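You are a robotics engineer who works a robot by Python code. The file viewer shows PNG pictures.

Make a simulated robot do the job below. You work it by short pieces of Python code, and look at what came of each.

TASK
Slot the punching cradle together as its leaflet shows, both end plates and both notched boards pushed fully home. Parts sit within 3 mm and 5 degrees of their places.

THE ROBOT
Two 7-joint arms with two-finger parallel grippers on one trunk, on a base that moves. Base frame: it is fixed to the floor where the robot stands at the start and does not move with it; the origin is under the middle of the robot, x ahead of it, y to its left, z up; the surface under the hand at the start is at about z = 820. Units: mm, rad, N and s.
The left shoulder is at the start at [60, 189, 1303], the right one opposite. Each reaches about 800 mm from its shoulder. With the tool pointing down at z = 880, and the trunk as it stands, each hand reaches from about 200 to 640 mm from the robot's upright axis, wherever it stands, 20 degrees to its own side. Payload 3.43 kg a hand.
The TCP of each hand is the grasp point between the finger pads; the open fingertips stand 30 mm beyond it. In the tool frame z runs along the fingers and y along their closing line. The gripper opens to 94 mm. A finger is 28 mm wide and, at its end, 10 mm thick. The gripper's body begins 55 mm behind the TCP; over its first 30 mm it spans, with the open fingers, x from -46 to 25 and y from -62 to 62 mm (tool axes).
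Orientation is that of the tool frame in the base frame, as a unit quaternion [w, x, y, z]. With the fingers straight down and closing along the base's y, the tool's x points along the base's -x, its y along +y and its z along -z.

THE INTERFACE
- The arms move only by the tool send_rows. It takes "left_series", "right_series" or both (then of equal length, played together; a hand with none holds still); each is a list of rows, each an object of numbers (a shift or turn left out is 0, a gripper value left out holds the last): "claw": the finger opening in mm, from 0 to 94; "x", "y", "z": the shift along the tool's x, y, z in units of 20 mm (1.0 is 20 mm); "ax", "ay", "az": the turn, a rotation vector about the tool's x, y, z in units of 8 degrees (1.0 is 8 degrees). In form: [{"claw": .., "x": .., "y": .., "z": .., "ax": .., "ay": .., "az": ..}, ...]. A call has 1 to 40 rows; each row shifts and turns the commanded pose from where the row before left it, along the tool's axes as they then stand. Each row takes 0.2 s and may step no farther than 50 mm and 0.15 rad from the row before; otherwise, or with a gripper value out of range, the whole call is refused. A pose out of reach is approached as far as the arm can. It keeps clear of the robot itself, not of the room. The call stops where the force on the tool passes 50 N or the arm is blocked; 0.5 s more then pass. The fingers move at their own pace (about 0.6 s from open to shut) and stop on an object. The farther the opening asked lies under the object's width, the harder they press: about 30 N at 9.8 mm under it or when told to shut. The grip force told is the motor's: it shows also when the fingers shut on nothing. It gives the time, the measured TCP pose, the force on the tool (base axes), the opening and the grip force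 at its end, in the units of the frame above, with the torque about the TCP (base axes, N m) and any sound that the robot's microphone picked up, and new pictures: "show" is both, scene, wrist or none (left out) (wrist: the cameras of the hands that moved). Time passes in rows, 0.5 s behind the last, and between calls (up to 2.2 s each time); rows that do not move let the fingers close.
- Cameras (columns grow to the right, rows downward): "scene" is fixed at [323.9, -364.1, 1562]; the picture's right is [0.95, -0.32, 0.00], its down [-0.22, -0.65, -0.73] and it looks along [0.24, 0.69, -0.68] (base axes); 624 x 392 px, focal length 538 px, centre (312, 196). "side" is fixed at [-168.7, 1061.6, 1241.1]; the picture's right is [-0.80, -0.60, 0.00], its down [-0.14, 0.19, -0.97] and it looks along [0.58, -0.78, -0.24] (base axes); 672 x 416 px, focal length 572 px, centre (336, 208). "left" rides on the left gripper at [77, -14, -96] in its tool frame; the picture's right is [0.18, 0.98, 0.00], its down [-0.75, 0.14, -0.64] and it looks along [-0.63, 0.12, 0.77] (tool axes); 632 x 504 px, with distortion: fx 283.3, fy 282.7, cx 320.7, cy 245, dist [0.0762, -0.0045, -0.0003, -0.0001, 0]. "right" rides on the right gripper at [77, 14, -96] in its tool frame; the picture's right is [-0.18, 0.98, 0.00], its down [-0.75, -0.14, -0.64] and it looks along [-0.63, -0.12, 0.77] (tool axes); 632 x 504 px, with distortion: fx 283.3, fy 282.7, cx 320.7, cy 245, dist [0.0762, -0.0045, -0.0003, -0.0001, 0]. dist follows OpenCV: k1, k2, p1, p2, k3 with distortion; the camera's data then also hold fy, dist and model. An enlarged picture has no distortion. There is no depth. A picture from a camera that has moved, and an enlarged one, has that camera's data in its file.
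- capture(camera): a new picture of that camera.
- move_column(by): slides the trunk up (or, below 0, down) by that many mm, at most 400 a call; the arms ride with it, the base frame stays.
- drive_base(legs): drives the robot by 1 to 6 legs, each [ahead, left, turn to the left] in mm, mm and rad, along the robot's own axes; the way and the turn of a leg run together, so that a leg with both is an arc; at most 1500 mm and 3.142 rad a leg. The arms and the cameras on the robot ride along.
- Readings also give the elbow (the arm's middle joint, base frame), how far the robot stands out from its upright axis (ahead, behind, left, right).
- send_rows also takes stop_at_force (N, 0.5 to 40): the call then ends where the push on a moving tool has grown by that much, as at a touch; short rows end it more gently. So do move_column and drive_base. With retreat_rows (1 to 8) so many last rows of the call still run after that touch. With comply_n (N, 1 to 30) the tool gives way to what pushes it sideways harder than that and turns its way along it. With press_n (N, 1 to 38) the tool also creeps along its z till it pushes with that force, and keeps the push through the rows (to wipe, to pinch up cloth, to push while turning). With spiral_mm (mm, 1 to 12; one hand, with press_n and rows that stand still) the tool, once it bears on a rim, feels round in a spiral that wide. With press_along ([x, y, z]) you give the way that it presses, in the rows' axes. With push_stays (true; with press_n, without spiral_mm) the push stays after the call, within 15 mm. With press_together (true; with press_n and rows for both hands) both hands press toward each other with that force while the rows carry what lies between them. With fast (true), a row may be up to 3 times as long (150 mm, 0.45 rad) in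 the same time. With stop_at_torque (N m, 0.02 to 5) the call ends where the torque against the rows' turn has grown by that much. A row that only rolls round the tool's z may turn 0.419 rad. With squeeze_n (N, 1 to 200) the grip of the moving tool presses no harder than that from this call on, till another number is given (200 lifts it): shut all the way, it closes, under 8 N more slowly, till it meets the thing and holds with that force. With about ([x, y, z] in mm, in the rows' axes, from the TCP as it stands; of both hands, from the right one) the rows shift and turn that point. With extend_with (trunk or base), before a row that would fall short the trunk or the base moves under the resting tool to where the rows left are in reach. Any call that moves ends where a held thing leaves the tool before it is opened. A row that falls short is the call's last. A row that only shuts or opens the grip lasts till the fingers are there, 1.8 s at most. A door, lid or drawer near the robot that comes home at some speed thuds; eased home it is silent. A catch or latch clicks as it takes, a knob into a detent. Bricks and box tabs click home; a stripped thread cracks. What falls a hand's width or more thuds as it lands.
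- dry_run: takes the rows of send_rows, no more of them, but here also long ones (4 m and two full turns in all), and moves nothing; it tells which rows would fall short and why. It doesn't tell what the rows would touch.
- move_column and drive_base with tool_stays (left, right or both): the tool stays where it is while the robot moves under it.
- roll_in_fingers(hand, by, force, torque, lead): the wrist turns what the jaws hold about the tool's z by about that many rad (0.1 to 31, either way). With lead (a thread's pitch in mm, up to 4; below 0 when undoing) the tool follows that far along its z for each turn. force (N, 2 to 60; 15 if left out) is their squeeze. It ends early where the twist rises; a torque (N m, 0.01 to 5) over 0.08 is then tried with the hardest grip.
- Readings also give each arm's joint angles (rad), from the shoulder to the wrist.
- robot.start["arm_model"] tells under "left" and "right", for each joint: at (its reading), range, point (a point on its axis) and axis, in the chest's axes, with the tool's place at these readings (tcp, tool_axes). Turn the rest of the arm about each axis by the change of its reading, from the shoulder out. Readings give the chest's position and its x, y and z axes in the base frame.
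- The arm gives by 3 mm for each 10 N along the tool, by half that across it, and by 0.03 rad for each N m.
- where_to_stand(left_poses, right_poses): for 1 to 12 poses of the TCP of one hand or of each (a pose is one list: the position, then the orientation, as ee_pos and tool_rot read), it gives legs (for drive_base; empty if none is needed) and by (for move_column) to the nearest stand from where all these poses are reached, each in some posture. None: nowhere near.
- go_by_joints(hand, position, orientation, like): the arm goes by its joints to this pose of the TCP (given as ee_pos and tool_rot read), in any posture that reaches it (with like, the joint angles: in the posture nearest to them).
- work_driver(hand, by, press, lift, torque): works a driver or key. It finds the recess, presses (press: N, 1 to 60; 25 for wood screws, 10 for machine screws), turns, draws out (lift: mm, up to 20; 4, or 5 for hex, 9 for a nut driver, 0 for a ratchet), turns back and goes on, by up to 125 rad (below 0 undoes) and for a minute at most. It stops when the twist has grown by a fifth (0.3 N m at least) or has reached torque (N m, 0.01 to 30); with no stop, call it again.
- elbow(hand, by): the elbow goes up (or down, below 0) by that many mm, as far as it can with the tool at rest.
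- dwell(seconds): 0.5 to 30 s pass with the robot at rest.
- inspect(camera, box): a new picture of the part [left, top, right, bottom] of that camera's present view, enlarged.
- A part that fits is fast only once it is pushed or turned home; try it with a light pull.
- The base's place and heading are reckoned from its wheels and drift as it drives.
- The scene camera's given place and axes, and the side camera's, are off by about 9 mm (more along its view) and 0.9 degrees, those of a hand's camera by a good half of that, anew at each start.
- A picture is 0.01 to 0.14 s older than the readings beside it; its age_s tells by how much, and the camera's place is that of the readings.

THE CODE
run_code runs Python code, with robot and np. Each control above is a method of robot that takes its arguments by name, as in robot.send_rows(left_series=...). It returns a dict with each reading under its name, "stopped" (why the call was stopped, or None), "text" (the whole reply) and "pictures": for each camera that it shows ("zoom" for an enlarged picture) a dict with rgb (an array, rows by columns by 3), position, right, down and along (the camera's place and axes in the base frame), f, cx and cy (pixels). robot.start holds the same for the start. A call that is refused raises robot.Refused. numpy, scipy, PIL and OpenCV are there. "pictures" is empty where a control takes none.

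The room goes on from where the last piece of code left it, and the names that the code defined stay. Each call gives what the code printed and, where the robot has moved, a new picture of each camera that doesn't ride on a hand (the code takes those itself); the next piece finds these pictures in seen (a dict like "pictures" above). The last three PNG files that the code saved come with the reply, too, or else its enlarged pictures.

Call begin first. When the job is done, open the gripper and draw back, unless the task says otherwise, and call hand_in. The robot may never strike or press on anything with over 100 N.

Request:
begin()

```text
The code runs in /workdir/runs/start0.
clock: 0.0
left_ee_pos: [433.6, 350.6, 1075.0]
left_tool_rot: [-0.001, -0.001, 1.0, 0.0]
left_force: [-0.7, 0.6, 0.4]
left_ft_torque: [0.01, 0.0, 0.0]
left_finger_gap: 94.2
left_gripper_force: 0.0
left_joint angles: [0.405, 0.614, 0.325, 1.677, 0.0, 0.525, -0.407]
left_elbow: [282.2, 285.1, 1499.3]
right_ee_pos: [349.6, -11.5, 1100.0]
right_tool_rot: [-0.001, 0.0, 1.0, -0.001]
right_force: [-0.8, 0.0, 0.1]
right_ft_torque: [0.01, -0.03, -0.01]
right_finger_gap: 94.2
right_gripper_force: 0.1
right_joint angles: [-0.548, 0.506, 0.173, 2.077, 0.0, 0.386, 0.548]
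right_elbow: [232.9, -84.1, 1543.6]
trunk travel left (down, up): [-875.0, 115.0]
robot x, y, heading: [2.3, -0.7, 0.002]
stands out: [488.0, 230.0, 412.0, 278.0]
chest position: [1.8, 1.2, 1302.9]
chest axes: [[1.0, 0.0, -0.0016], [0.0, 1.0, -0.0011], [0.0016, 0.0011, 1.0]]
at 0 s; pictures: scene, side
```

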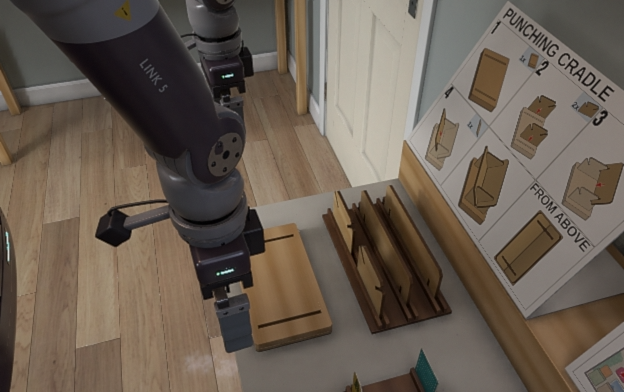

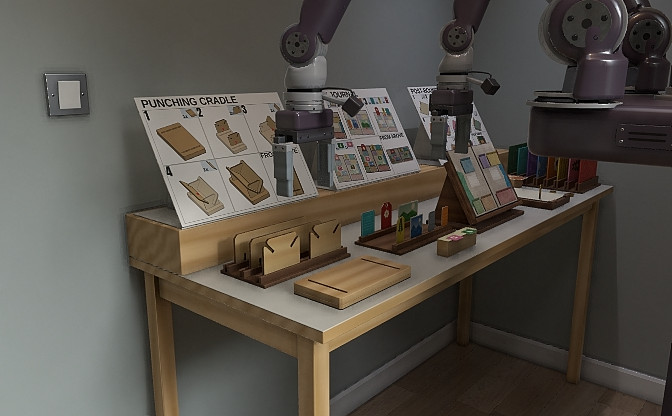

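```python
from PIL import Image
def save(p,name,scale=1):
    im=Image.fromarray(np.asarray(p['rgb']).astype(np.uint8))
    if scale!=1: im=im.resize((int(im.width*scale),int(im.height*scale)),Image.LANCZOS)
    im.save(name)
r=robot.inspect(camera='scene',box=[400,0,624,320]); save(r['pictures']['zoom'],'a.png')
print(r['text'])
r=robot.inspect(camera='side',box=[130,85,330,235]); save(r['pictures']['zoom'],'b.png')
r=robot.inspect(camera='side',box=[210,200,430,320]); save(r['pictures']['zoom'],'c.png')
print(robot.start.keys())
print(robot.start['arm_model'])
```

```text
1.23 times; it has an f, cx and cy of its own
dict_keys(['stopped', 'text', 'clock', 'left_ee_pos', 'left_tool_rot', 'left_force', 'left_ft_torque', 'left_finger_gap', 'left_gripper_force', 'left_joint angles', 'left_elbow', 'right_ee_pos', 'right_tool_rot', 'right_force', 'right_ft_torque', 'right_finger_gap', 'right_gripper_force', 'right_joint angles', 'right_elbow', 'trunk travel left (down, up)', 'robot x, y, heading', 'stands out', 'chest position', 'chest axes', 'pictures', 'arm_model'])
{'left': {'at': [0.40579, 0.61453, 0.32428, 1.67674, 0.00035, 0.52517, -0.40614], 'range': [[-2.25147, 2.25147], [-0.31416, 2.70526], [-0.45379, 1.65806], [0.03491, 2.56563], [-2.86234, 2.86234], [-2.00713, 0.95993], [-3.00197, 3.00197]], 'point': [[58.0, 187.5, -99.3], [57.9, 187.4, 0.7], [141.8, 223.4, 130.6], [278.2, 282.0, 196.7], [345.8, 311.1, 139.4], [430.9, 347.7, -19.5], [431.0, 347.8, -89.5]], 'axis': [[-0.0016, -0.0011, 1.0], [-0.3947, 0.9188, 0.0003], [-0.3947, 0.9188, 0.0003], [-0.3947, 0.9188, 0.0003], [-0.4627, -0.1991, 0.8639], [-0.395, 0.9187, 0.0002], [-0.0024, -0.0012, 1.0]], 'slides': [False, False, False, False, False, False, False], 'tcp': [431.4, 347.9, -224.5], 'tool_axes': [[-1.0, 0.0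, -0.0024], [0.0, 1.0, 0.0012], [0.0024, 0.0012, -1.0]]}, 'right': {'at': [-0.54821, 0.50667, 0.17209, 2.07729, -0.0007, 0.38502, 0.54873], 'range': [[-2.25147, 2.25147], [-0.31416, 2.70526], [-0.45379, 1.65806], [0.03491, 2.56563], [-2.86234, 2.86234], [-2.00713, 0.95993], [-3.00197, 3.00197]], 'point': [[58.0, -190.1, -99.7], [57.9, -190.2, 0.3], [123.4, -150.2, 139.3], [231.3, -84.3, 241.3], [286.7, -50.5, 174.3], [346.0, -14.3, 4.0], [346.1, -14.2, -66.0]], 'axis': [[0.0016, 0.0011, -1.0], [-0.5212, 0.8535, 0.0001], [-0.5212, 0.8535, 0.0001], [-0.5212, 0.8535, 0.0001], [0.3225, 0.197, -0.9259], [-0.5217, 0.8531, -0.0002], [0.0022, 0.0011, -1.0]], 'slides': [False, False, False, False, False, False, False], 'tcp': [346.4, -14.1, -201.0], 'tool_axes': [[-1.0, -0.0002, -0.0022], [-0.0002, 1.0, 0.0011], [0.0022, 0.0011, -1.0]]}}
at 0 s; pictures: a.png, b.png, c.png
```

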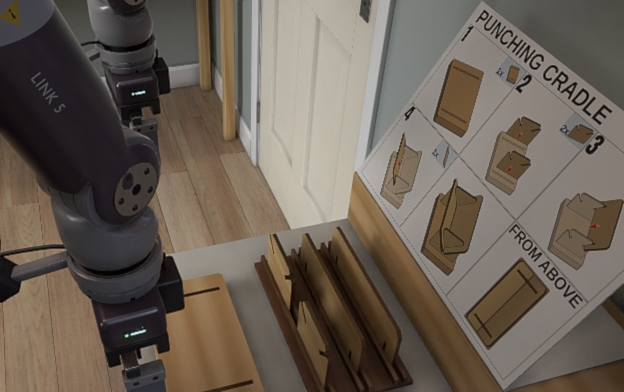

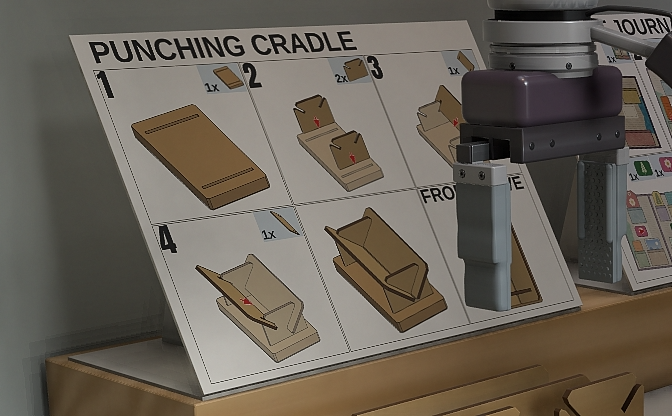

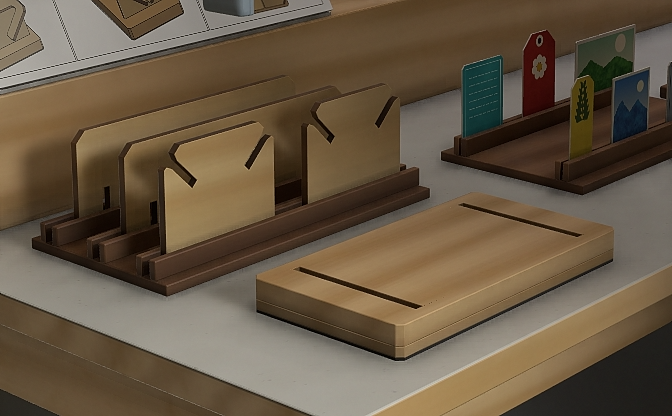

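```python
def zoom(cam,box,name):
    r=robot.inspect(camera=cam,box=box); save(r['pictures']['zoom'],name); return r['pictures']['zoom']
zoom('side',[160,140,272,210],'a.png')
L=robot.capture(camera='left')['pictures']['left']; save(L,'b.png',1.5)
R=robot.capture(camera='right')['pictures']['right']; save(R,'c.png',1.5)
print({k:v for k,v in L.items() if k!='rgb'})
```

```text
{'position': array([ 357.6,  336. , 1171.6]), 'right': array([-1.842e-01,  9.829e-01, -5.000e-04]), 'down': array([0.7537, 0.1415, 0.6418]), 'along': array([ 0.6309,  0.1179, -0.7669]), 'f': 283.3, 'cx': 320.7, 'cy': 245.0, 'fy': 282.7, 'dist': array([ 0.0762, -0.0045, -0.0003, -0.0001,  0.    ]), 'model': 'radial', 'age_s': 0.024}
at 0 s; pictures: a.png, b.png, c.png
```

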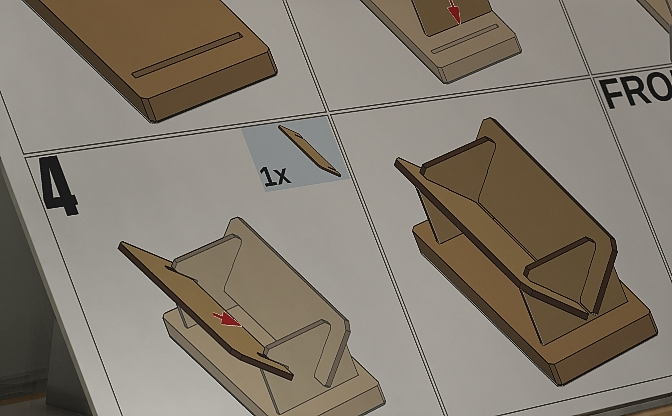

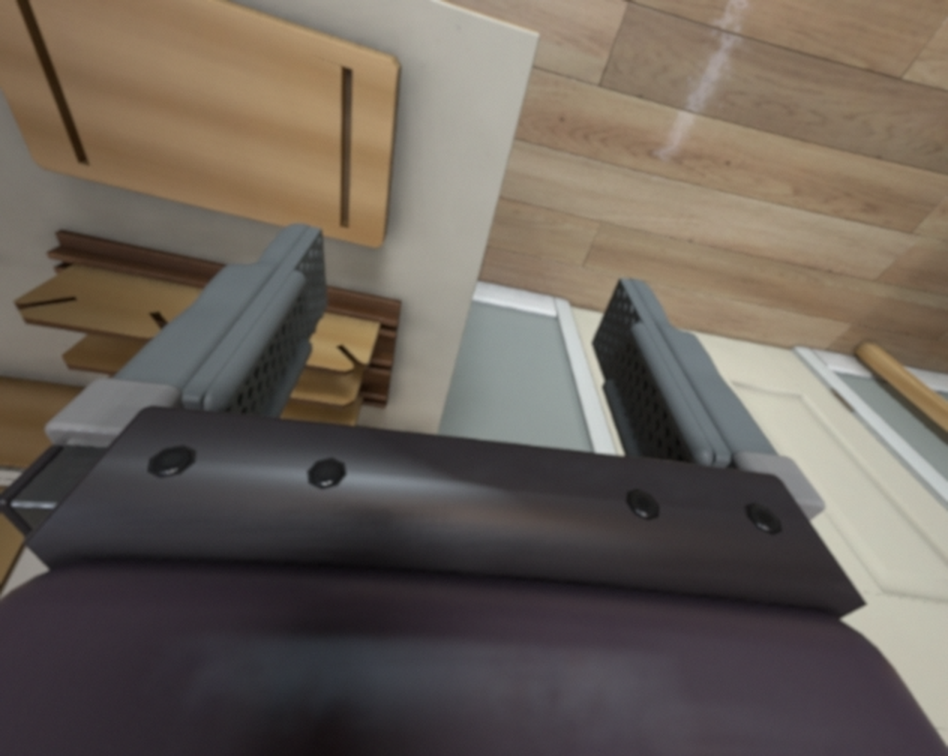

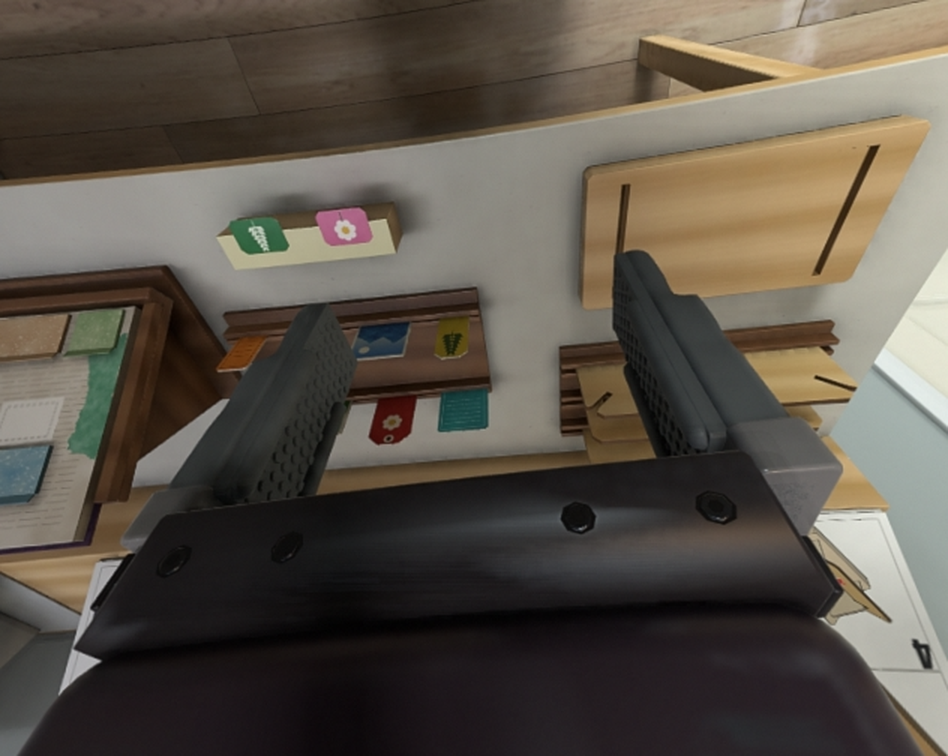

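```python
zoom('scene',[500,130,624,230],'a.png')
zoom('scene',[410,100,530,230],'b.png')
zoom('scene',[470,190,590,300],'c.png')
```

```text
at 0 s; pictures: a.png, b.png, c.png
```

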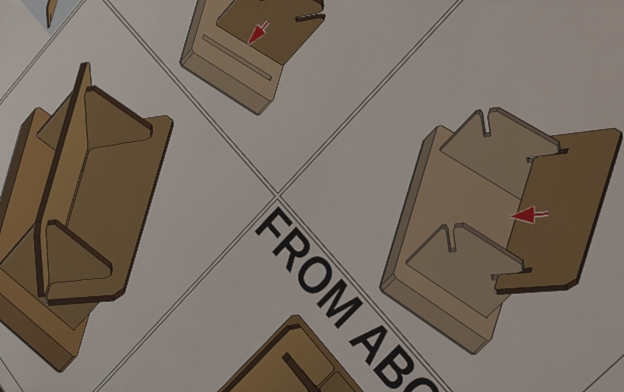

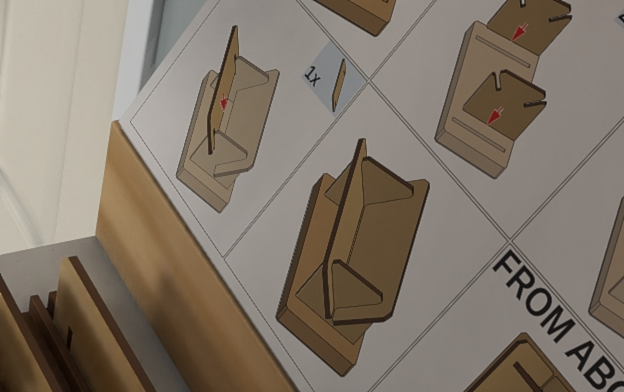

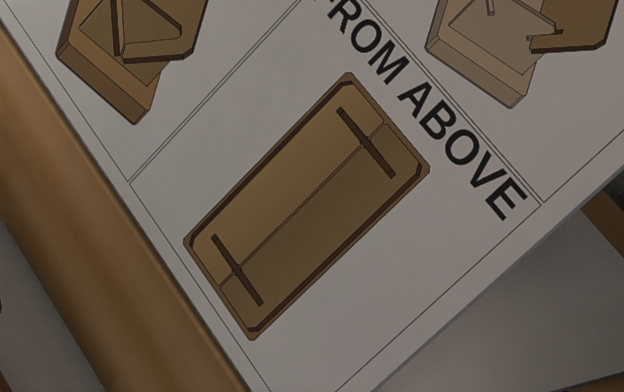

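```python
import cv2
from scipy.spatial.transform import Rotation as Rot
np.set_printoptions(precision=2,suppress=True,linewidth=160)
def camR(p): return np.array([p['right'],p['down'],p['along']],float)
def ray(p,u,v):
    if 'dist' in p and p.get('dist') is not None and np.any(p['dist']):
        K=np.array([[p['f'],0,p['cx']],[0,p.get('fy',p['f']),p['cy']],[0,0,1.]])
        x,y=cv2.undistortPoints(np.array([[[u,v]]],float),K,np.array(p['dist'],float))[0,0]
    else:
        x,y=(u-p['cx'])/p['f'],(v-p['cy'])/p.get('fy',p['f'])
    d=camR(p).T@np.array([x,y,1.]); return np.array(p['position'],float),d/np.linalg.norm(d)
def onz(p,u,v,z):
    o,d=ray(p,u,v); return o+d*(z-o[2])/d[2]
def onplane(p,u,v,n,pt):
    o,d=ray(p,u,v); n=np.array(n,float); return o+d*((np.array(pt)-o)@n)/(d@n)
def proj(p,P):
    P=np.atleast_2d(np.array(P,float)); c=(P-np.array(p['position']))@camR(p).T
    x,y=c[:,0]/c[:,2],c[:,1]/c[:,2]
    if p.get('dist') is not None:
        k1,k2,p1,p2,k3=p['dist']; r2=x*x+y*y; s=1+k1*r2+k2*r2**2+k3*r2**3
        x,y=x*s+2*p1*x*y+p2*(r2+2*x*x), y*s+p1*(r2+2*y*y)+2*p2*x*y
    return np.c_[x*p['f']+p['cx'],y*p.get('fy',p['f'])+p['cy']]
def tri(obs):
    A=np.zeros((3,3));b=np.zeros(3);rs=[]
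    for p,u,v in obs:
        o,d=ray(p,u,v); M=np.eye(3)-np.outer(d,d); A+=M;b+=M@o; rs.append((o,M))
    X=np.linalg.solve(A,b); return X,[round(float(np.linalg.norm(M@(X-o))),2) for o,M in rs]
zs1=zoom('side',[215,205,355,292],'a.png')
zs2=zoom('side',[285,240,420,324],'b.png')
zc1=zoom('scene',[240,170,470,350],'c.png')
for z in (zs1,zs2,zc1): print({k:v for k,v in z.items() if k!='rgb'},z['rgb'].shape)
```

```text
{'position': array([-168.7, 1061.6, 1241.1]), 'right': array([-0.8, -0.6,  0. ]), 'down': array([-0.14,  0.19, -0.97]), 'along': array([ 0.58, -0.78, -0.24]), 'f': 2732.6, 'cx': 579.9, 'cy': 14.3, 'age_s': 0.018} (416, 672, 3)
{'position': array([-168.7, 1061.6, 1241.1]), 'right': array([-0.8, -0.6,  0. ]), 'down': array([-0.14,  0.19, -0.97]), 'along': array([ 0.58, -0.78, -0.24]), 'f': 2830.2, 'cx': 254.3, 'cy': -158.5, 'age_s': 0.018} (416, 672, 3)
{'position': array([ 323.9, -364.1, 1562. ]), 'right': array([ 0.95, -0.32,  0.  ]), 'down': array([-0.22, -0.65, -0.73]), 'along': array([ 0.24,  0.69, -0.68]), 'f': 1172.7, 'cx': 218.4, 'cy': 56.6, 'age_s': 0.029} (392, 624, 3)
at 0 s; pictures: a.png, b.png, c.png
```

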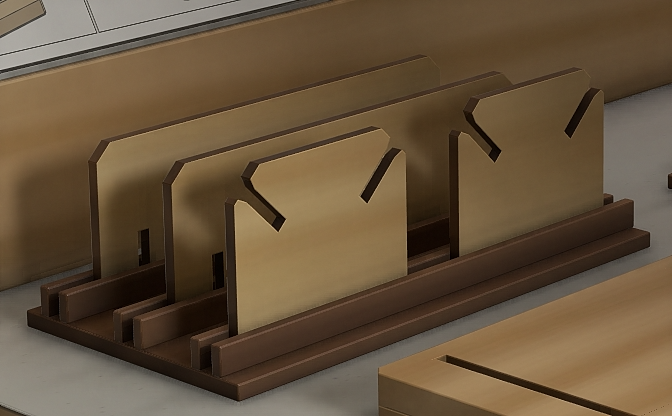

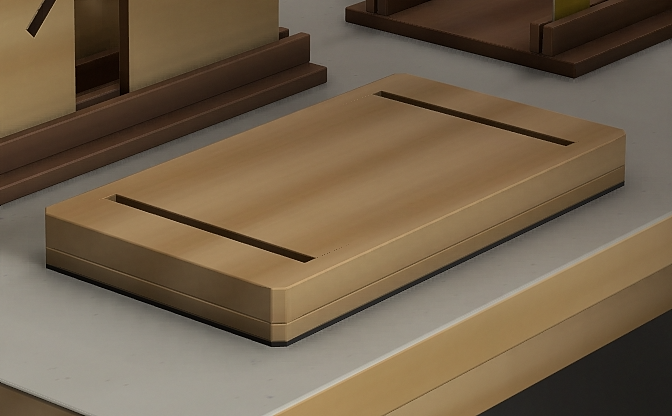

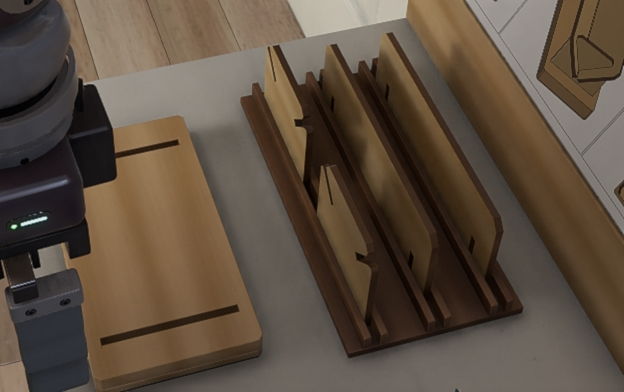

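```python
np.set_printoptions(precision=4)
print(camR(zs1),camR(zc1))
np.set_printoptions(precision=1)
# slots
print('slotL far end',tri([(zs2,112,198),(zc1,178,142),(L,345/1.5,227/1.5),(R,818/1.5,274/1.5)]))
print('slotL near end',tri([(zs2,310,260),(L,347/1.5,68/1.5),(R,874/1.5,146/1.5)]))
print('slotR far end',tri([(zs2,378,93),(zc1,238,308),(L,83/1.5,163/1.5)]))
print('slotR near end',tri([(zs2,571,143),(zc1,101,341),(R,626/1.5,185/1.5)]))
print('plateL top left',tri([(zs1,254,162),(zc1,272,46)]))
print('plateL top right',tri([(zs1,376,127),(zc1,298,112)]))
print('plateR top left',tri([(zs1,474,96),(zc1,326,165)]))
print('plateR top right',tri([(zs1,577,68),(zc1,369,248)]))
print('b1 top left',tri([(zs1,180,158),(zc1,333,45)]))
print('b1 top right',tri([(zs1,497,71),(zc1,434,236)]))
print('b2 top left',tri([(zs1,107,139),(zc1,390,34)]))
print('b2 top right',tri([(zs1,426,55),(zc1,499,220)]))
print('rack corner',tri([(zs1,238,386),(zc1,241,98)]))
print('rack corner',tri([(zs1,650,233),(zc1,349,352)]))
```

```text
[[-0.7997 -0.6003  0.    ]
 [-0.1416  0.1887 -0.9718]
 [ 0.5834 -0.7772 -0.2359]] [[ 0.946  -0.3242  0.    ]
 [-0.2213 -0.6458 -0.7307]
 [ 0.2369  0.6912 -0.6827]]
slotL far end (array([504.7, 260.1, 849.3]), [5.62, 7.87, 2.79, 4.94])
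slotL near end (array([407. , 261.8, 844. ]), [2.15, 1.82, 3.39])
slotR far end (array([493.9,  95. , 850.1]), [6.51, 5.48, 3.61])
slotR near end (array([395.7,  98.6, 847.9]), [5.87, 6.94, 5.54])
plateL top left (array([588.7, 280.8, 919.1]), [3.75, 3.75])
plateL top right (array([583.5, 208.5, 917.1]), [1.89, 1.89])
plateR top left (array([580. , 148.1, 919.4]), [3.79, 3.79])
plateR top right (array([580. ,  71.5, 916. ]), [3.66, 3.66])
b1 top left (array([639.4, 273.6, 910.5]), [4.37, 4.37])
b1 top right (array([629.6,  71.1, 907.5]), [4.91, 4.91])
b2 top left (array([688.5, 270. , 910.3]), [5.3, 5.3])
b2 top right (array([678.1,  67.6, 908.1]), [6.08, 6.08])
rack corner (array([573.4, 311.2, 834.6]), [4.83, 4.83])
rack corner (array([558.7,  45.8, 833.3]), [6.37, 6.37])
at 0 s; pictures: none, as the robot has not moved
```

```python
state={'r':robot.start}
def q2R(q): return Rot.from_quat([q[1],q[2],q[3],q[0]]).as_matrix()
def R2q(R):
    x,y,z,w=Rot.from_matrix(R).as_quat(); return [float(w),float(x),float(y),float(z)]
def upd(r):
    if 'left_ee_pos' in r: state['r']=r
    return r
def pose(h):
    r=state['r']; return np.array(r[h+'_ee_pos'],float),q2R(r[h+'_tool_rot'])
def mkrows(p0,R0,p1,R1,step=30,astep=0.1,claw=None,nmin=1):
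    dv=Rot.from_matrix(R0.T@R1).as_rotvec()
    n=int(max(nmin,np.ceil(np.linalg.norm(p1-p0)/step),np.ceil(np.linalg.norm(dv)/astep)))
    rows=[];Rc=R0
    for i in range(n):
        d=Rc.T@((p1-p0)/n)/20; a=np.degrees(dv/n)/8
        row=dict(x=float(d[0]),y=float(d[1]),z=float(d[2]),ax=float(a[0]),ay=float(a[1]),az=float(a[2]))
        if claw is not None: row['claw']=float(claw)
        rows.append(row); Rc=Rc@Rot.from_rotvec(dv/n).as_matrix()
    return rows
def brief(h,r=None):
    r=r or state['r']; p,Rm=np.array(r[h+'_ee_pos']),q2R(r[h+'_tool_rot'])
    print(h,'t',r.get('clock'),'pos',np.round(p,1),'x',np.round(Rm[:,0],3).tolist(),'z',np.round(Rm[:,2],3).tolist(),'F',r[h+'_force'],'T',np.round(r[h+'_ft_torque'],2).tolist(),'gap',r[h+'_finger_gap'],'gf',r[h+'_gripper_force'],'stop',r.get('stopped'))
def send(h,rows,**kw):
    r=upd(robot.send_rows(**{h+'_series':rows},**kw)); return r
def goto(h,p1,R1=None,step=30,astep=0.1,claw=None,quiet=False,**kw):
    p0,R0=pose(h); R1=R0 if R1 is None else R1
    rows=mkrows(p0,R0,np.array(p1,float),R1,step,astep,claw)
    for i in range(0,len(rows),40):
        r=send(h,rows[i:i+40],**kw)
        if r['stopped']: break
    if not quiet: brief(h)
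    return r
def dry(h,ways):
    p0,R0=pose(h); rows=[]
    for p1,R1 in ways:
        rows+=mkrows(p0,R0,np.array(p1,float),R1,150,0.4); p0,R0=np.array(p1,float),R1
    r=robot.dry_run(**{h+'_series':rows}); print(len(rows),r['text']); return r
Rdown=np.array([[-1,0,0],[0,1,0],[0,0,-1.]])
def Rz(a): return Rot.from_euler('z',a,degrees=True).as_matrix()
def Ry(a): return Rot.from_euler('y',a,degrees=True).as_matrix()
def Rx(a): return Rot.from_euler('x',a,degrees=True).as_matrix()
r=goto('right',[330,-200,1100],Rdown)
print(r['text'])
zoom('left',[0,0,300,240],'a.png')
```

```text
right t 2.5 pos [ 331.9 -201.6 1099.8] x [-1.0, 0.0, 0.002] z [-0.002, -0.002, -1.0] F [-0.3, -0.1, 0.2] T [-0.01, 0.02, 0.02] gap 94.2 gf 0.1 stop None
clock: 2.5
left_ee_pos: [433.4, 350.4, 1075.1]
left_tool_rot: [-0.001, -0.001, 1.0, 0.0]
left_force: [-0.1, -0.7, 1.0]
left_ft_torque: [-0.01, 0.01, 0.02]
left_finger_gap: 94.2
left_gripper_force: 0.1
left_joint angles: [0.407, 0.616, 0.323, 1.676, 0.002, 0.527, -0.408]
left_elbow: [280.6, 285.1, 1498.5]
right_ee_pos: [331.9, -201.6, 1099.8]
right_tool_rot: [-0.001, 0.0, 1.0, -0.001]
right_force: [-0.3, -0.1, 0.2]
right_ft_torque: [-0.01, 0.02, 0.02]
right_finger_gap: 94.2
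right_gripper_force: 0.1
right_joint angles: [0.045, 0.349, 0.271, 2.297, -0.003, 0.227, -0.044]
right_elbow: [235.7, -198.7, 1562.5]
right joints allow a turn about the tool's z of: [2.967, -2.967]
trunk travel left (down, up): [-875.0, 115.0]
robot x, y, heading: [2.3, -0.7, 0.002]
stands out: [488.0, 230.0, 412.0, 263.0]
chest position: [1.3, 0.3, 1302.4]
chest axes: [[1.0, 0.0, -0.0016], [0.0, 1.0, -0.0004], [0.0016, 0.0004, 1.0]]
at 2 s; pictures: scene, side, a.png
```

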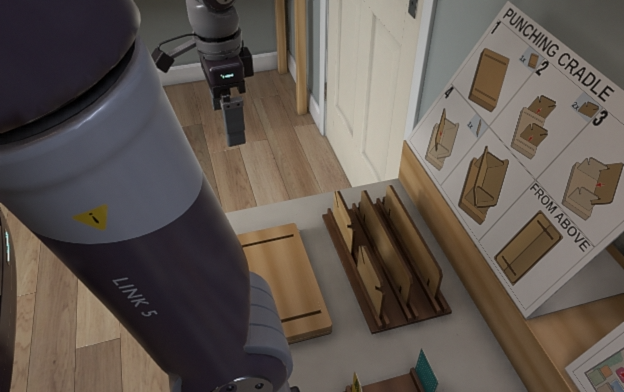

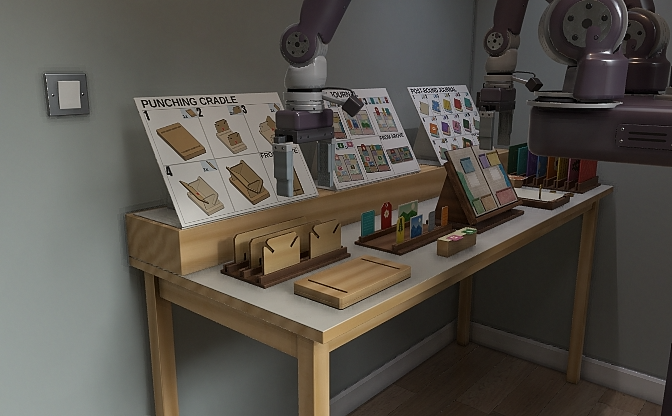

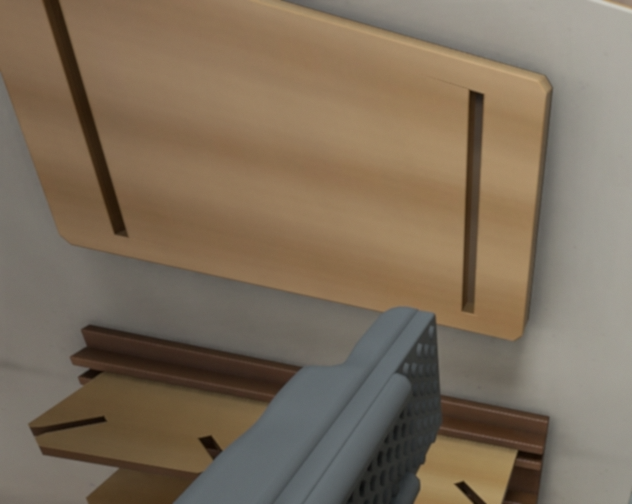

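```python
r=goto('right',[230,-400,1100],Rz(-50)@Rdown)
print(r['right_elbow'])
# leaflet plane from corners
S=robot.capture(camera='scene')['pictures']['scene']; D=robot.capture(camera='side')['pictures']['side']
TL=tri([(S,507,2),(D,134,97)]);BL=tri([(S,406,140),(D,184,227)]);BR=tri([(S,525,318),(D,318,194)])
print(TL,BL,BR)
src=np.float32([[507,2],[406,140],[525,318],[0,0]])
n=np.cross(BR[0]-BL[0],TL[0]-BL[0]);n/=np.linalg.norm(n)
bl=onplane(S,406,140,n,BL[0]);br=onplane(S,525,318,n,BL[0]);tl=onplane(S,507,2,n,BL[0])
ex=br-bl;ey=bl-tl
W,H=1600,1160
uu,vv=np.meshgrid(np.linspace(0,1,W),np.linspace(0,1,H))
P=(tl+uu[...,None]*ex+vv[...,None]*ey).reshape(-1,3)
out=np.zeros((H,W,3),np.uint8)
for x0 in (400,510):
    for y0 in range(0,320,65):
        z=robot.inspect(camera='scene',box=[x0,y0,x0+114,y0+71])['pictures']['zoom']
        uv=proj(z,P).reshape(H,W,2).astype(np.float32)
        m=(uv[...,0]>=0)&(uv[...,0]<z['rgb'].shape[1]-1)&(uv[...,1]>=0)&(uv[...,1]<z['rgb'].shape[0]-1)
        im=cv2.remap(np.asarray(z['rgb']),uv[...,0],uv[...,1],cv2.INTER_LINEAR); out[m]=im[m]
Image.fromarray(np.clip(out*1.5,0,255).astype(np.uint8)).save('a.png')
```

```text
right t 5.4 pos [ 226.2 -399.8 1099.9] x [-0.641, 0.768, 0.004] z [0.001, 0.006, -1.0] F [-0.3, -0.8, 0.0] T [-0.01, 0.01, -0.01] gap 94.2 gf 0.0 stop None
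[169.3, -326.4, 1557.4]
(array([ 901.8,  342.9, 1189.1]), [4.78, 4.78]) (array([755.9, 352.8, 934.5]), [7.11, 7.11]) (array([734.7, -58.3, 932.4]), [5.05, 5.05])
at 5 s; pictures: scene, side, a.png
```

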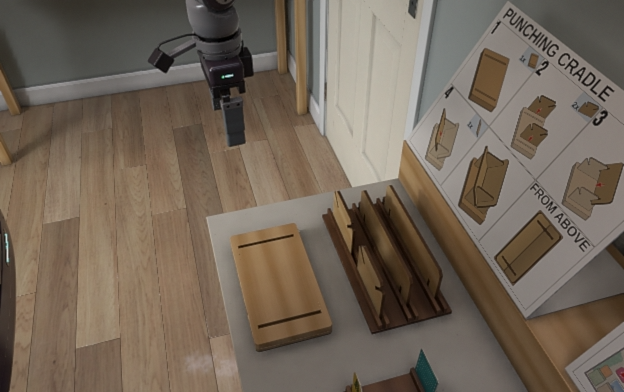

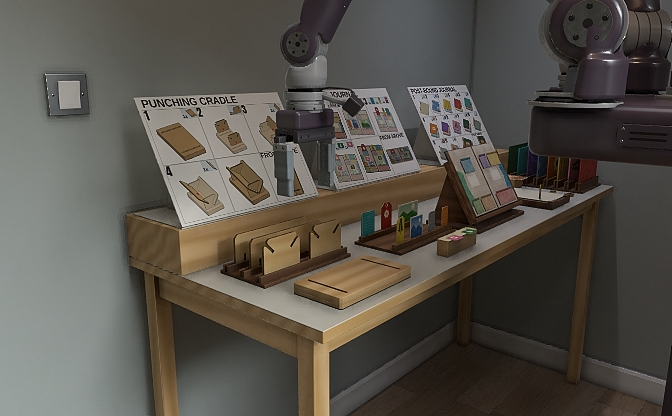

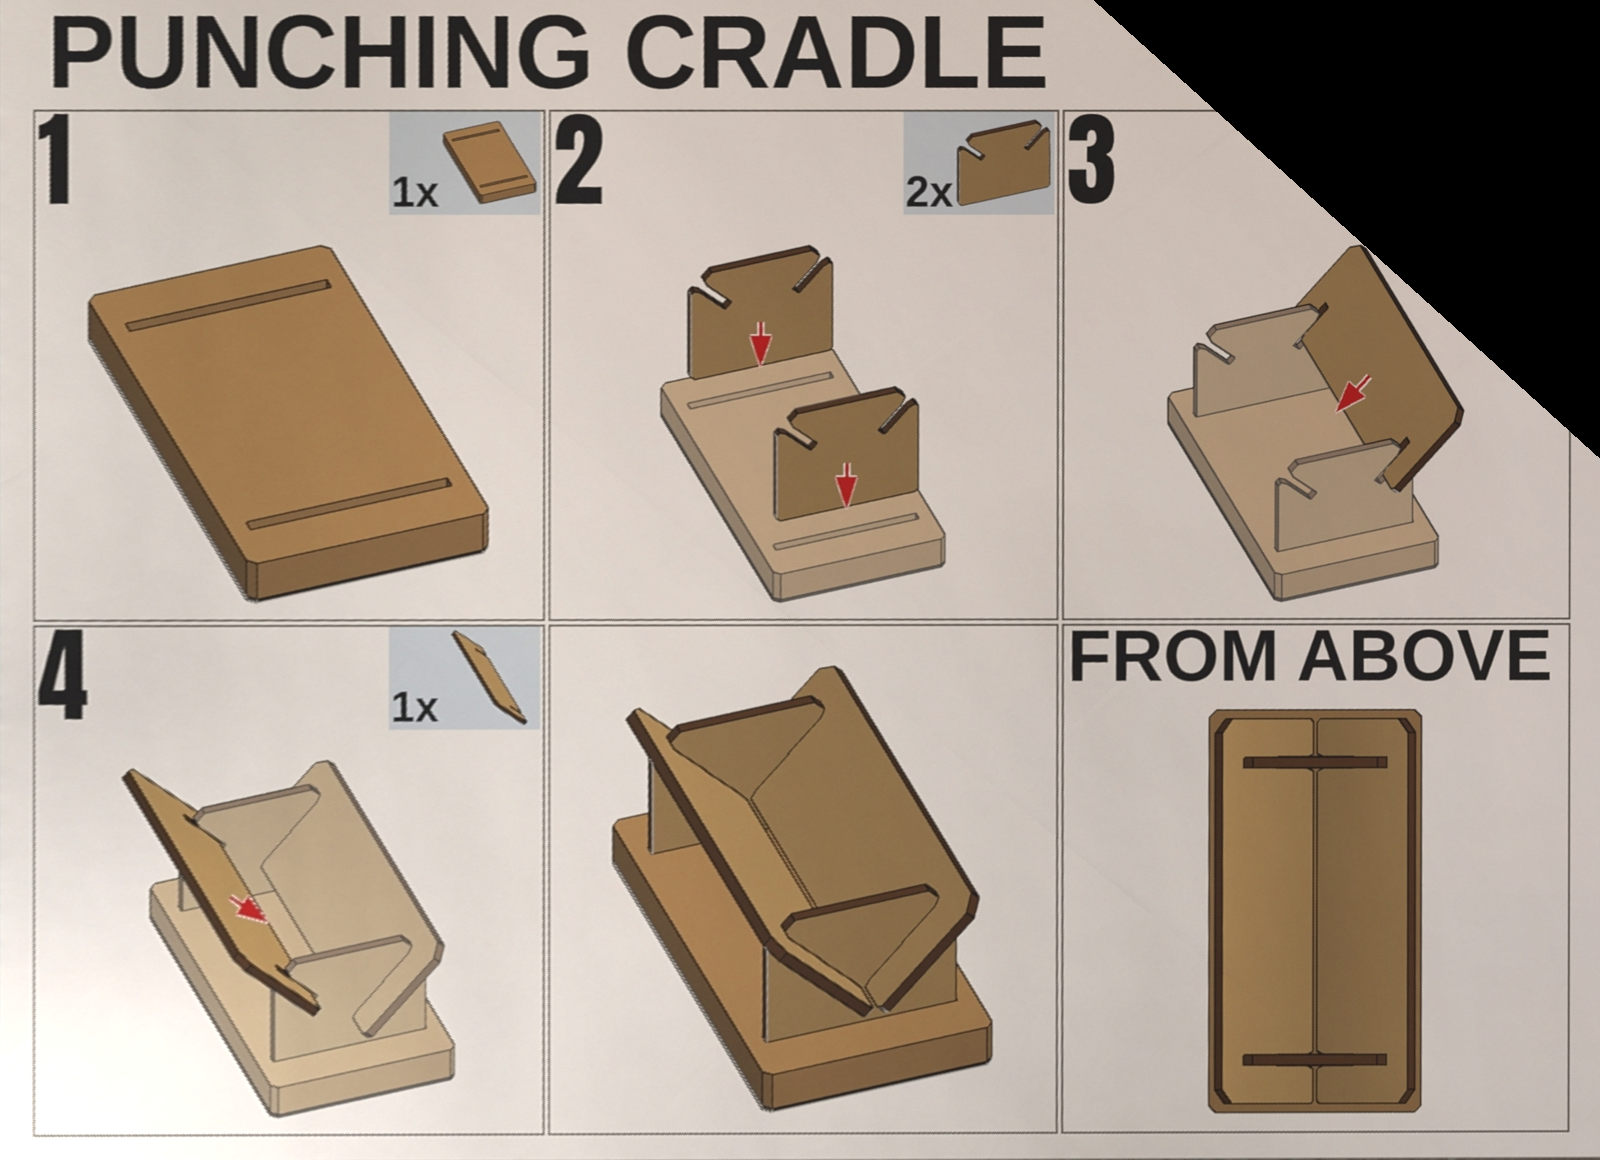

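```python
def P7(p,Rm): return [float(v) for v in p]+R2q(Rm)
for sgn in (90,-90):
    Rg=Rz(sgn)@Rdown
    print('=== yaw',sgn,'tool x',Rg[:,0])
    poses={'plateL':P7([586,245,900],Rg),'plateR':P7([580,110,900],Rg),'b1':P7([635,172,900],Rg),'b2':P7([684,168,900],Rg),'b2up':P7([684,168,1000],Rg),
     'far':P7([500,178,930],Ry(45)@Rg),'farpre':P7([550,178,980],Ry(45)@Rg),'near':P7([400,178,930],Ry(-45)@Rg),'nearpre':P7([350,178,980],Ry(-45)@Rg)}
    print((Ry(45)@Rg)[:,2])
    for k,v in poses.items():
        print(k,robot.where_to_stand(left_poses=[v])['text'].replace('\n',' | '))
    print('all L',robot.where_to_stand(left_poses=list(poses.values()))['text'])
    print('all R',robot.where_to_stand(right_poses=list(poses.values()))['text'])
```

```text
=== yaw 90 tool x [-0. -1.  0.]
[-0.7  0.  -0.7]
plateL legs: [[75.0, 0.0, 0.0]] | by: -100.0
plateR legs: [[75.0, 0.0, 0.0]] | by: -100.0
b1 legs: [[150.0, 0.0, 0.0]] | by: 0.0
b2 legs: [[225.0, 0.0, 0.0]] | by: 0.0
b2up legs: [[150.0, 0.0, 0.0]] | by: -100.0
far legs: [[225.0, 0.0, 0.0]] | by: 0.0
farpre legs: [[300.0, 0.0, 0.0]] | by: 0.0
near legs: [] | by: 0.0
nearpre legs: [] | by: 0.0
all L legs: [[225.0, -225.0, 0.0]]
by: -100.0
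all R legs: [[75.0, 0.0, 0.0], [0.0, 0.0, 1.047]]
by: -200.0
=== yaw -90 tool x [-0.  1.  0.]
[-0.7  0.  -0.7]
plateL legs: [[75.0, 0.0, 0.0]] | by: -100.0
plateR legs: [[75.0, 0.0, 0.0]] | by: -100.0
b1 legs: [[150.0, 0.0, 0.0]] | by: 0.0
b2 legs: [[225.0, 0.0, 0.0]] | by: 0.0
b2up legs: [[150.0, 0.0, 0.0]] | by: -100.0
far legs: [[225.0, 0.0, 0.0]] | by: 0.0
farpre legs: [[300.0, 0.0, 0.0]] | by: 0.0
near legs: [] | by: 0.0
nearpre legs: [] | by: 0.0
all L legs: [[225.0, -225.0, 0.0]]
by: -100.0
all R legs: [[75.0, 0.0, 0.0], [0.0, 0.0, 1.047]]
by: -100.0
at 5 s; pictures: scene, side
```

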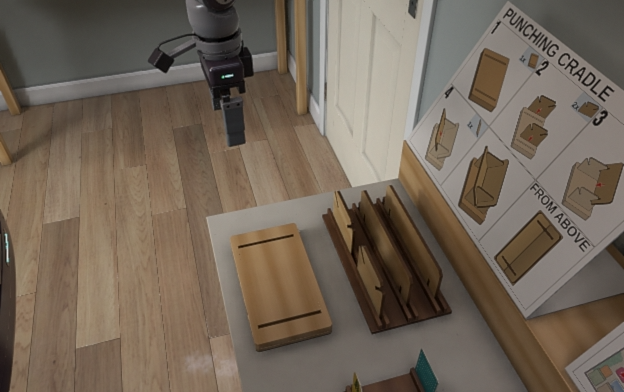

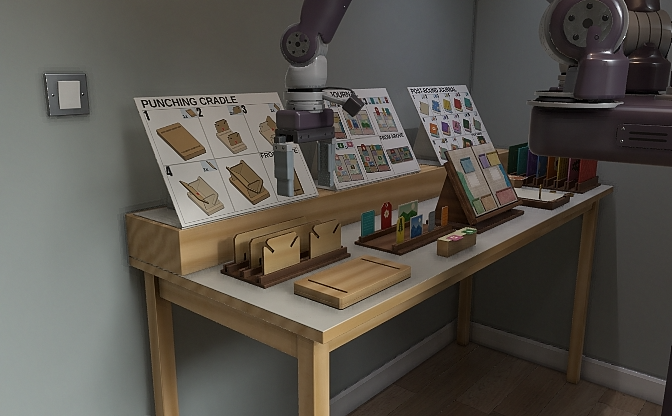

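```python
from scipy.optimize import least_squares
AM=robot.start['arm_model']
def rodr(a,t):
    K=np.array([[0,-a[2],a[1]],[a[2],0,-a[0]],[-a[1],a[0],0]]); return np.eye(3)+np.sin(t)*K+(1-np.cos(t))*K@K
for h in AM:
    AM[h]['_ax']=[np.array(a)/np.linalg.norm(a) for a in AM[h]['axis']]
def fk(h,q,pts=False):
    m=AM[h];Rm=np.eye(3);t=np.zeros(3);js=[]
    for i in range(7):
        p=np.array(m['point'][i]); js.append(Rm@p+t)
        Ri=rodr(m['_ax'][i],q[i]-m['at'][i]); t=Rm@(p-Ri@p)+t; Rm=Rm@Ri
    P=Rm@np.array(m['tcp'])+t; Rt=Rm@np.array(m['tool_axes']).T
    return (P,Rt,js) if pts else (P,Rt)
print(fk('right',state['r']['right_joint angles']),state['r']['chest position'])
def ik(h,P,Rm,stand,seeds=None):
    # stand: x,y,heading(deg),chest z
    Rb=Rz(stand[2]);Pc=Rb.T@(np.array(P)-np.array([stand[0],stand[1],stand[3]]));Rc=Rb.T@Rm
    lo,hi=np.array(AM[h]['range']).T; mid=(lo+hi)/2; half=(hi-lo)/2
    def f(q):
        p,r=fk(h,q); return np.r_[(p-Pc)/10,Rot.from_matrix(Rc.T@r).as_rotvec()*30,0.05*((q-mid)/half)**3]
    res=[]
    for s in (seeds if seeds is not None else [[0,0.8,0.4,1.3,j5,j6,j7] for j5,j6 in ((0,0.3),(1.2,0.6),(-1.2,0.6),(1.8,-0.9),(-1.8,-0.9)) for j7 in (-1.5,1.5)]):
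        o=least_squares(f,np.clip(s,lo+1e-3,hi-1e-3),bounds=(lo,hi),max_nfev=40)
        e=np.linalg.norm(o.fun[:6]); 
        if e<0.05 and not any(np.abs(o.x-x).max()<0.2 for _,x in res): res.append((float(np.min(np.minimum(o.x-lo,hi-o.x))),o.x))
    return sorted(res,key=lambda t:-t[0])
import time
np.set_printoptions(precision=2)
t0=time.time()
def test(h,stand,yaw,keys=None):
    Rg=Rz(yaw)@Rdown
    ps={'plateR':([580,110,900],Rg),'b2':([684,168,900],Rg),'b2up':([684,168,990],Rg),'far':([495,178,925],Ry(45)@Rg),'farpre':([545,178,975],Ry(45)@Rg),'near':([405,178,925],Ry(-45)@Rg),'nearpre':([355,178,975],Ry(-45)@Rg)}
    print(h,stand,yaw)
    for k,(p,r) in ps.items():
        if keys and k not in keys: continue
        print('  ',k,[(round(m,2),np.round(q,2).tolist()) for m,q in ik(h,p,r,stand)[:3]])
test('left',(380,660,-90,1250),-90)
test('right',(560,660,-90,1250),-90)
print(time.time()-t0)
```

```text
(array([ 223.7, -401.3, -202.9]), array([[-0.6,  0.8,  0. ],
       [ 0.8,  0.6,  0. ],
       [ 0. ,  0. , -1. ]])) [0.5, 0.1, 1301.6]
left (380, 660, -90, 1250) -90
   plateR [(0.36, [0.03, 1.22, 0.12, 1.21, 0.0, 0.6, -0.03])]
   b2 [(0.52, [0.26, 1.1, 0.18, 1.42, 0.0, 0.44, -0.26])]
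   b2up [(0.4, [0.26, 0.88, 0.14, 1.56, 0.0, 0.56, -0.26])]
   far [(0.62, [0.17, 1.18, 0.17, 1.47, -2.03, -0.89, 2.0]), (0.07, [0.17, 1.21, 0.11, 1.5, 1.12, 0.89, -1.15])]
   farpre [(0.62, [0.28, 1.05, 0.16, 1.5, -2.17, -0.97, 2.07]), (0.0, [0.28, 1.2, -0.14, 1.68, 0.98, 0.96, -1.09])]
   near [(0.35, [-0.63, 1.41, 0.13, 0.87, 2.51, -1.32, -2.17])]
   nearpre [(0.29, [-0.7, 1.41, 0.07, 0.74, 2.57, -1.51, -2.23])]
right (560, 660, -90, 1250) -90
   plateR [(0.17, [-0.4, 1.38, 0.03, 0.93, -0.0, 0.79, 0.4])]
   b2 [(0.16, [-0.63, 1.39, 0.03, 0.93, 0.0, 0.8, 0.63])]
   b2up [(0.08, [-0.63, 1.16, 0.02, 1.08, 0.0, 0.88, 0.63])]
   far [(0.41, [-0.57, 1.35, 0.12, 1.05, 2.45, -1.21, -2.13])]
   farpre [(0.33, [-0.65, 1.29, 0.13, 0.93, 2.53, -1.38, -2.19])]
   near [(0.62, [0.25, 1.19, 0.17, 1.43, -2.12, -0.93, 2.01]), (0.04, [0.25, 1.23, 0.08, 1.48, 1.03, 0.92, -1.14])]
   nearpre [(0.61, [0.36, 1.07, 0.16, 1.44, -2.26, -1.02, 2.09])]
10.12187385559082
at 5 s; pictures: none, as the robot has not moved
```

```python
np.set_printoptions(precision=1)
print('wall foot',onz(S,340,165,0),onz(S,318,122,0),'far wall',onz(S,100,103,0),'legs',onz(S,5,163,0),onz(S,302,112,0))
print('table corners',onz(S,207,217,820),onz(S,398,179,820))
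goto('left',[300,230,1130],Rdown)
goto('right',[290,-220,1130],Rdown)
print(state['r']['stands out'])
r=upd(robot.drive_base(legs=[[0,700,0]])); print(r['text'])
```

```text
wall foot [1052.5 1370.7    0. ] [1069.2 1718.4    0. ] far wall [  50.8 2247.2    0. ] legs [-383.4 1877.8    0. ] [1021.1 1827.5    0. ]
table corners [369.6 396.7 820. ] [768.2 378.1 820. ]
left t 7.9 pos [ 299.4  229.7 1130. ] x [-1.0, -0.002, 0.002] z [-0.002, -0.0, -1.0] F [0.5, 0.5, 0.5] T [0.0, 0.01, -0.01] gap 94.2 gf 0.1 stop None
right t 10.4 pos [ 291.1 -220.8 1127.5] x [-1.0, 0.004, -0.0] z [-0.0, -0.006, -1.0] F [0.2, -0.4, -0.6] T [0.0, 0.02, 0.02] gap 94.2 gf 0.2 stop None
[346.0, 230.0, 294.0, 283.0]
clock: 14.7
left_ee_pos: [290.3, 951.9, 1129.1]
left_tool_rot: [-0.001, -0.005, 1.0, -0.001]
left_force: [0.4, 0.0, 1.0]
left_ft_torque: [-0.02, -0.01, -0.01]
left_finger_gap: 94.2
left_gripper_force: 0.1
left_joint angles: [0.178, 0.089, 0.431, 2.297, 0.002, 0.325, -0.18]
left_elbow: [175.2, 929.1, 1580.0]
right_ee_pos: [287.6, 500.2, 1128.8]
right_tool_rot: [0.0, -0.004, 1.0, -0.002]
right_force: [0.1, -0.3, -0.3]
right_ft_torque: [-0.05, -0.01, 0.0]
right_finger_gap: 94.2
right_gripper_force: 0.1
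right_joint angles: [0.133, 0.157, 0.304, 2.414, -0.019, 0.265, -0.11]
right_elbow: [181.5, 510.6, 1584.6]
trunk travel left (down, up): [-874.0, 116.0]
robot x, y, heading: [-8.1, 713.6, 0.01]
stands out: [346.0, 230.0, 294.0, 282.0]
chest position: [-4.1, 717.7, 1301.5]
chest axes: [[0.9999, 0.0109, -0.0009], [-0.0109, 0.9999, -0.0006], [0.0009, 0.0006, 1.0]]
at 15 s; pictures: scene, side
```

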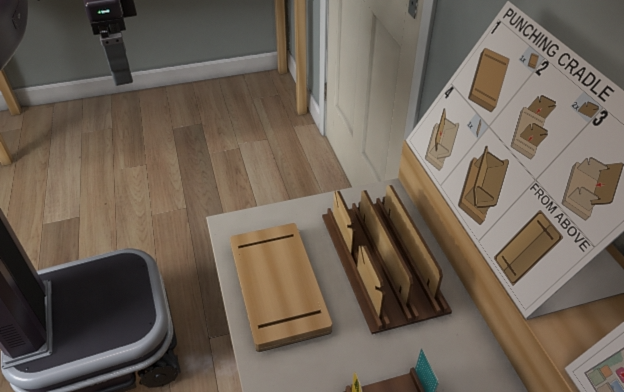

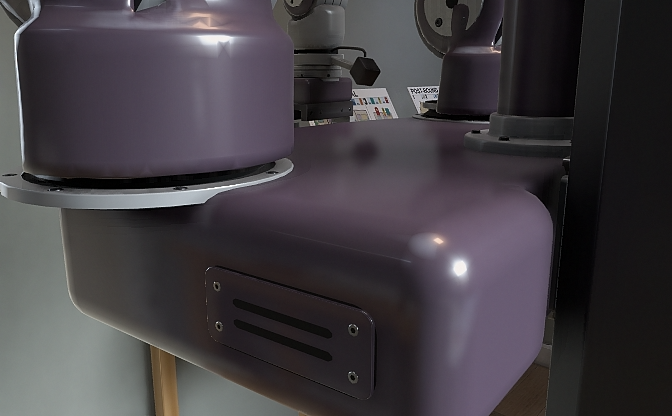

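```python
S=seen['scene']
print([onz(S,166,310,z) for z in (200,250,300)],[onz(S,120,252,z) for z in (200,250,300)])
r=upd(robot.drive_base(legs=[[0,0,-np.pi/2-0.01]])); print(r['robot x, y, heading'],r['stopped'])
r=upd(robot.drive_base(legs=[[0,330,0]])); print(r['text'])
```

```text
[array([215.8, 680.7, 200. ]), array([219.8, 642.4, 250. ]), array([223.8, 604. , 300. ])] [array([102.4, 963.7, 200. ]), array([110.5, 915. , 250. ]), array([118.6, 866.2, 300. ])]
[-4.9, 717.7, -1.645] None
clock: 21.2
left_ee_pos: [529.4, 378.5, 1129.8]
left_tool_rot: [0.0, 0.731, 0.683, 0.001]
left_force: [-0.9, 0.3, 0.6]
left_ft_torque: [-0.03, -0.01, 0.0]
left_finger_gap: 94.2
left_gripper_force: 0.0
left_joint angles: [0.178, 0.089, 0.431, 2.297, 0.003, 0.325, -0.182]
left_elbow: [519.1, 498.4, 1581.9]
right_ee_pos: [80.8, 417.9, 1128.0]
right_tool_rot: [-0.002, 0.732, 0.681, -0.001]
right_force: [-1.1, -1.4, 0.2]
right_ft_torque: [0.0, 0.0, 0.0]
right_finger_gap: 94.2
right_gripper_force: 0.0
right_joint angles: [0.133, 0.157, 0.304, 2.412, -0.021, 0.265, -0.108]
right_elbow: [100.9, 521.6, 1586.5]
trunk travel left (down, up): [-874.0, 116.0]
robot x, y, heading: [325.1, 691.1, -1.64]
stands out: [346.0, 232.0, 291.0, 285.0]
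chest position: [320.0, 692.7, 1300.7]
chest axes: [[-0.068, -0.9977, -0.0009], [0.9977, -0.068, 0.0021], [-0.0022, -0.0007, 1.0]]
at 21 s; pictures: scene, side
```

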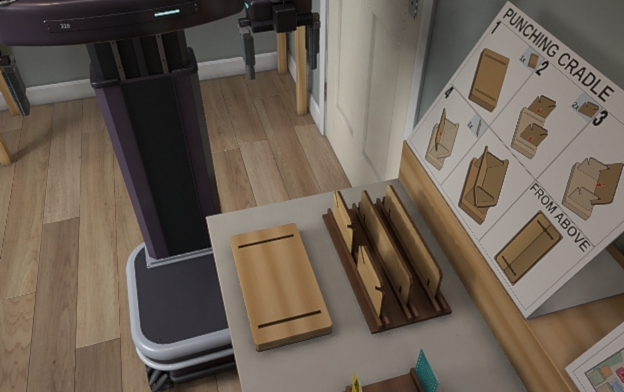

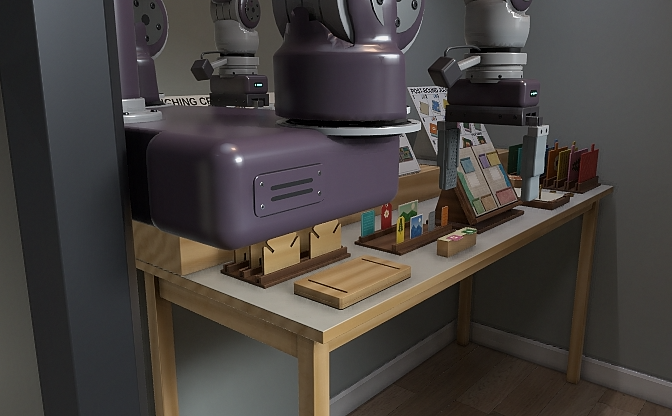

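```python
np.set_printoptions(precision=2)
def test2(h,stand):
    Rg=Rz(-92.5)@Rdown; Z=Rz(-2.5)
    ps={'plR':([580,110,900],Rg),'plRup':([580,110,990],Rg),'putR':([445,97,905],Z@Rdown),'putL':([455,260,905],Z@Rdown),'b2':([684,168,900],Rg),'b2up':([684,168,990],Rg),'far':([495,178,925],Ry(45)@Rg),'farpre':([545,178,975],Ry(45)@Rg),'near':([405,178,925],Ry(-45)@Rg),'nearpre':([355,178,975],Ry(-45)@Rg)}
    out={}
    for k,(p,r) in ps.items():
        s=ik(h,p,r,stand,seeds=[[0,1,0.2,1.3,0,0.4,0],[0,1,0.2,1.3,-2.1,-0.9,2],[0,1,0.2,1.3,2.3,-1.1,-2.1]])
        out[k]=round(s[0][0],2) if s else None
    print(stand,out)
for st in [(325,690,-94,1300),(325,650,-94,1300),(325,650,-94,1350),(360,650,-94,1300),(325,650,-94,1250),(325,690,-94,1250),(380,650,-94,1330)]:
    test2('left',st)
```

```text
(325, 690, -94, 1300) {'plR': 0.28, 'plRup': 0.24, 'putR': 0.22, 'putL': 0.76, 'b2': 0.42, 'b2up': 0.35, 'far': 0.61, 'farpre': 0.56, 'near': 0.44, 'nearpre': 0.36}
(325, 650, -94, 1300) {'plR': 0.46, 'plRup': 0.39, 'putR': 0.41, 'putL': 0.88, 'b2': 0.57, 'b2up': 0.48, 'far': 0.63, 'farpre': 0.6, 'near': 0.46, 'nearpre': 0.37}
(325, 650, -94, 1350) {'plR': 0.46, 'plRup': 0.44, 'putR': 0.41, 'putL': 0.96, 'b2': 0.58, 'b2up': 0.54, 'far': 0.62, 'farpre': 0.62, 'near': 0.45, 'nearpre': 0.37}
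(360, 650, -94, 1300) {'plR': 0.48, 'plRup': 0.4, 'putR': 0.39, 'putL': 0.82, 'b2': 0.61, 'b2up': 0.52, 'far': 0.63, 'farpre': 0.63, 'near': 0.39, 'nearpre': 0.31}
(325, 650, -94, 1250) {'plR': 0.43, 'plRup': 0.32, 'putR': 0.38, 'putL': 0.77, 'b2': 0.53, 'b2up': 0.4, 'far': 0.63, 'farpre': 0.58, 'near': 0.46, 'nearpre': 0.36}
(325, 690, -94, 1250) {'plR': 0.27, 'plRup': 0.17, 'putR': 0.21, 'putL': 0.79, 'b2': 0.39, 'b2up': 0.28, 'far': 0.62, 'farpre': 0.55, 'near': 0.44, 'nearpre': 0.36}
(380, 650, -94, 1330) {'plR': 0.49, 'plRup': 0.44, 'putR': 0.37, 'putL': 0.86, 'b2': 0.65, 'b2up': 0.58, 'far': 0.64, 'farpre': 0.63, 'near': 0.35, 'nearpre': 0.29}
at 21 s; pictures: none, as the robot has not moved
```

```python
r=upd(robot.move_column(by=50))
Rg0=Rz(-92.5)@Rdown
goto('left',[520,340,1130],Rg0)
L=robot.capture(camera='left')['pictures']['left']; save(L,'a.png',1.5)
R=robot.capture(camera='right')['pictures']['right']; save(R,'b.png',1.5)
```

```text
left t 23.7 pos [ 518.6  340.7 1129.5] x [0.05, 0.999, -0.0] z [-0.003, 0.0, -1.0] F [0.8, -0.8, -0.5] T [0.0, 0.02, -0.01] gap 94.2 gf 0.1 stop None
at 24 s; pictures: scene, side, a.png, b.png
```

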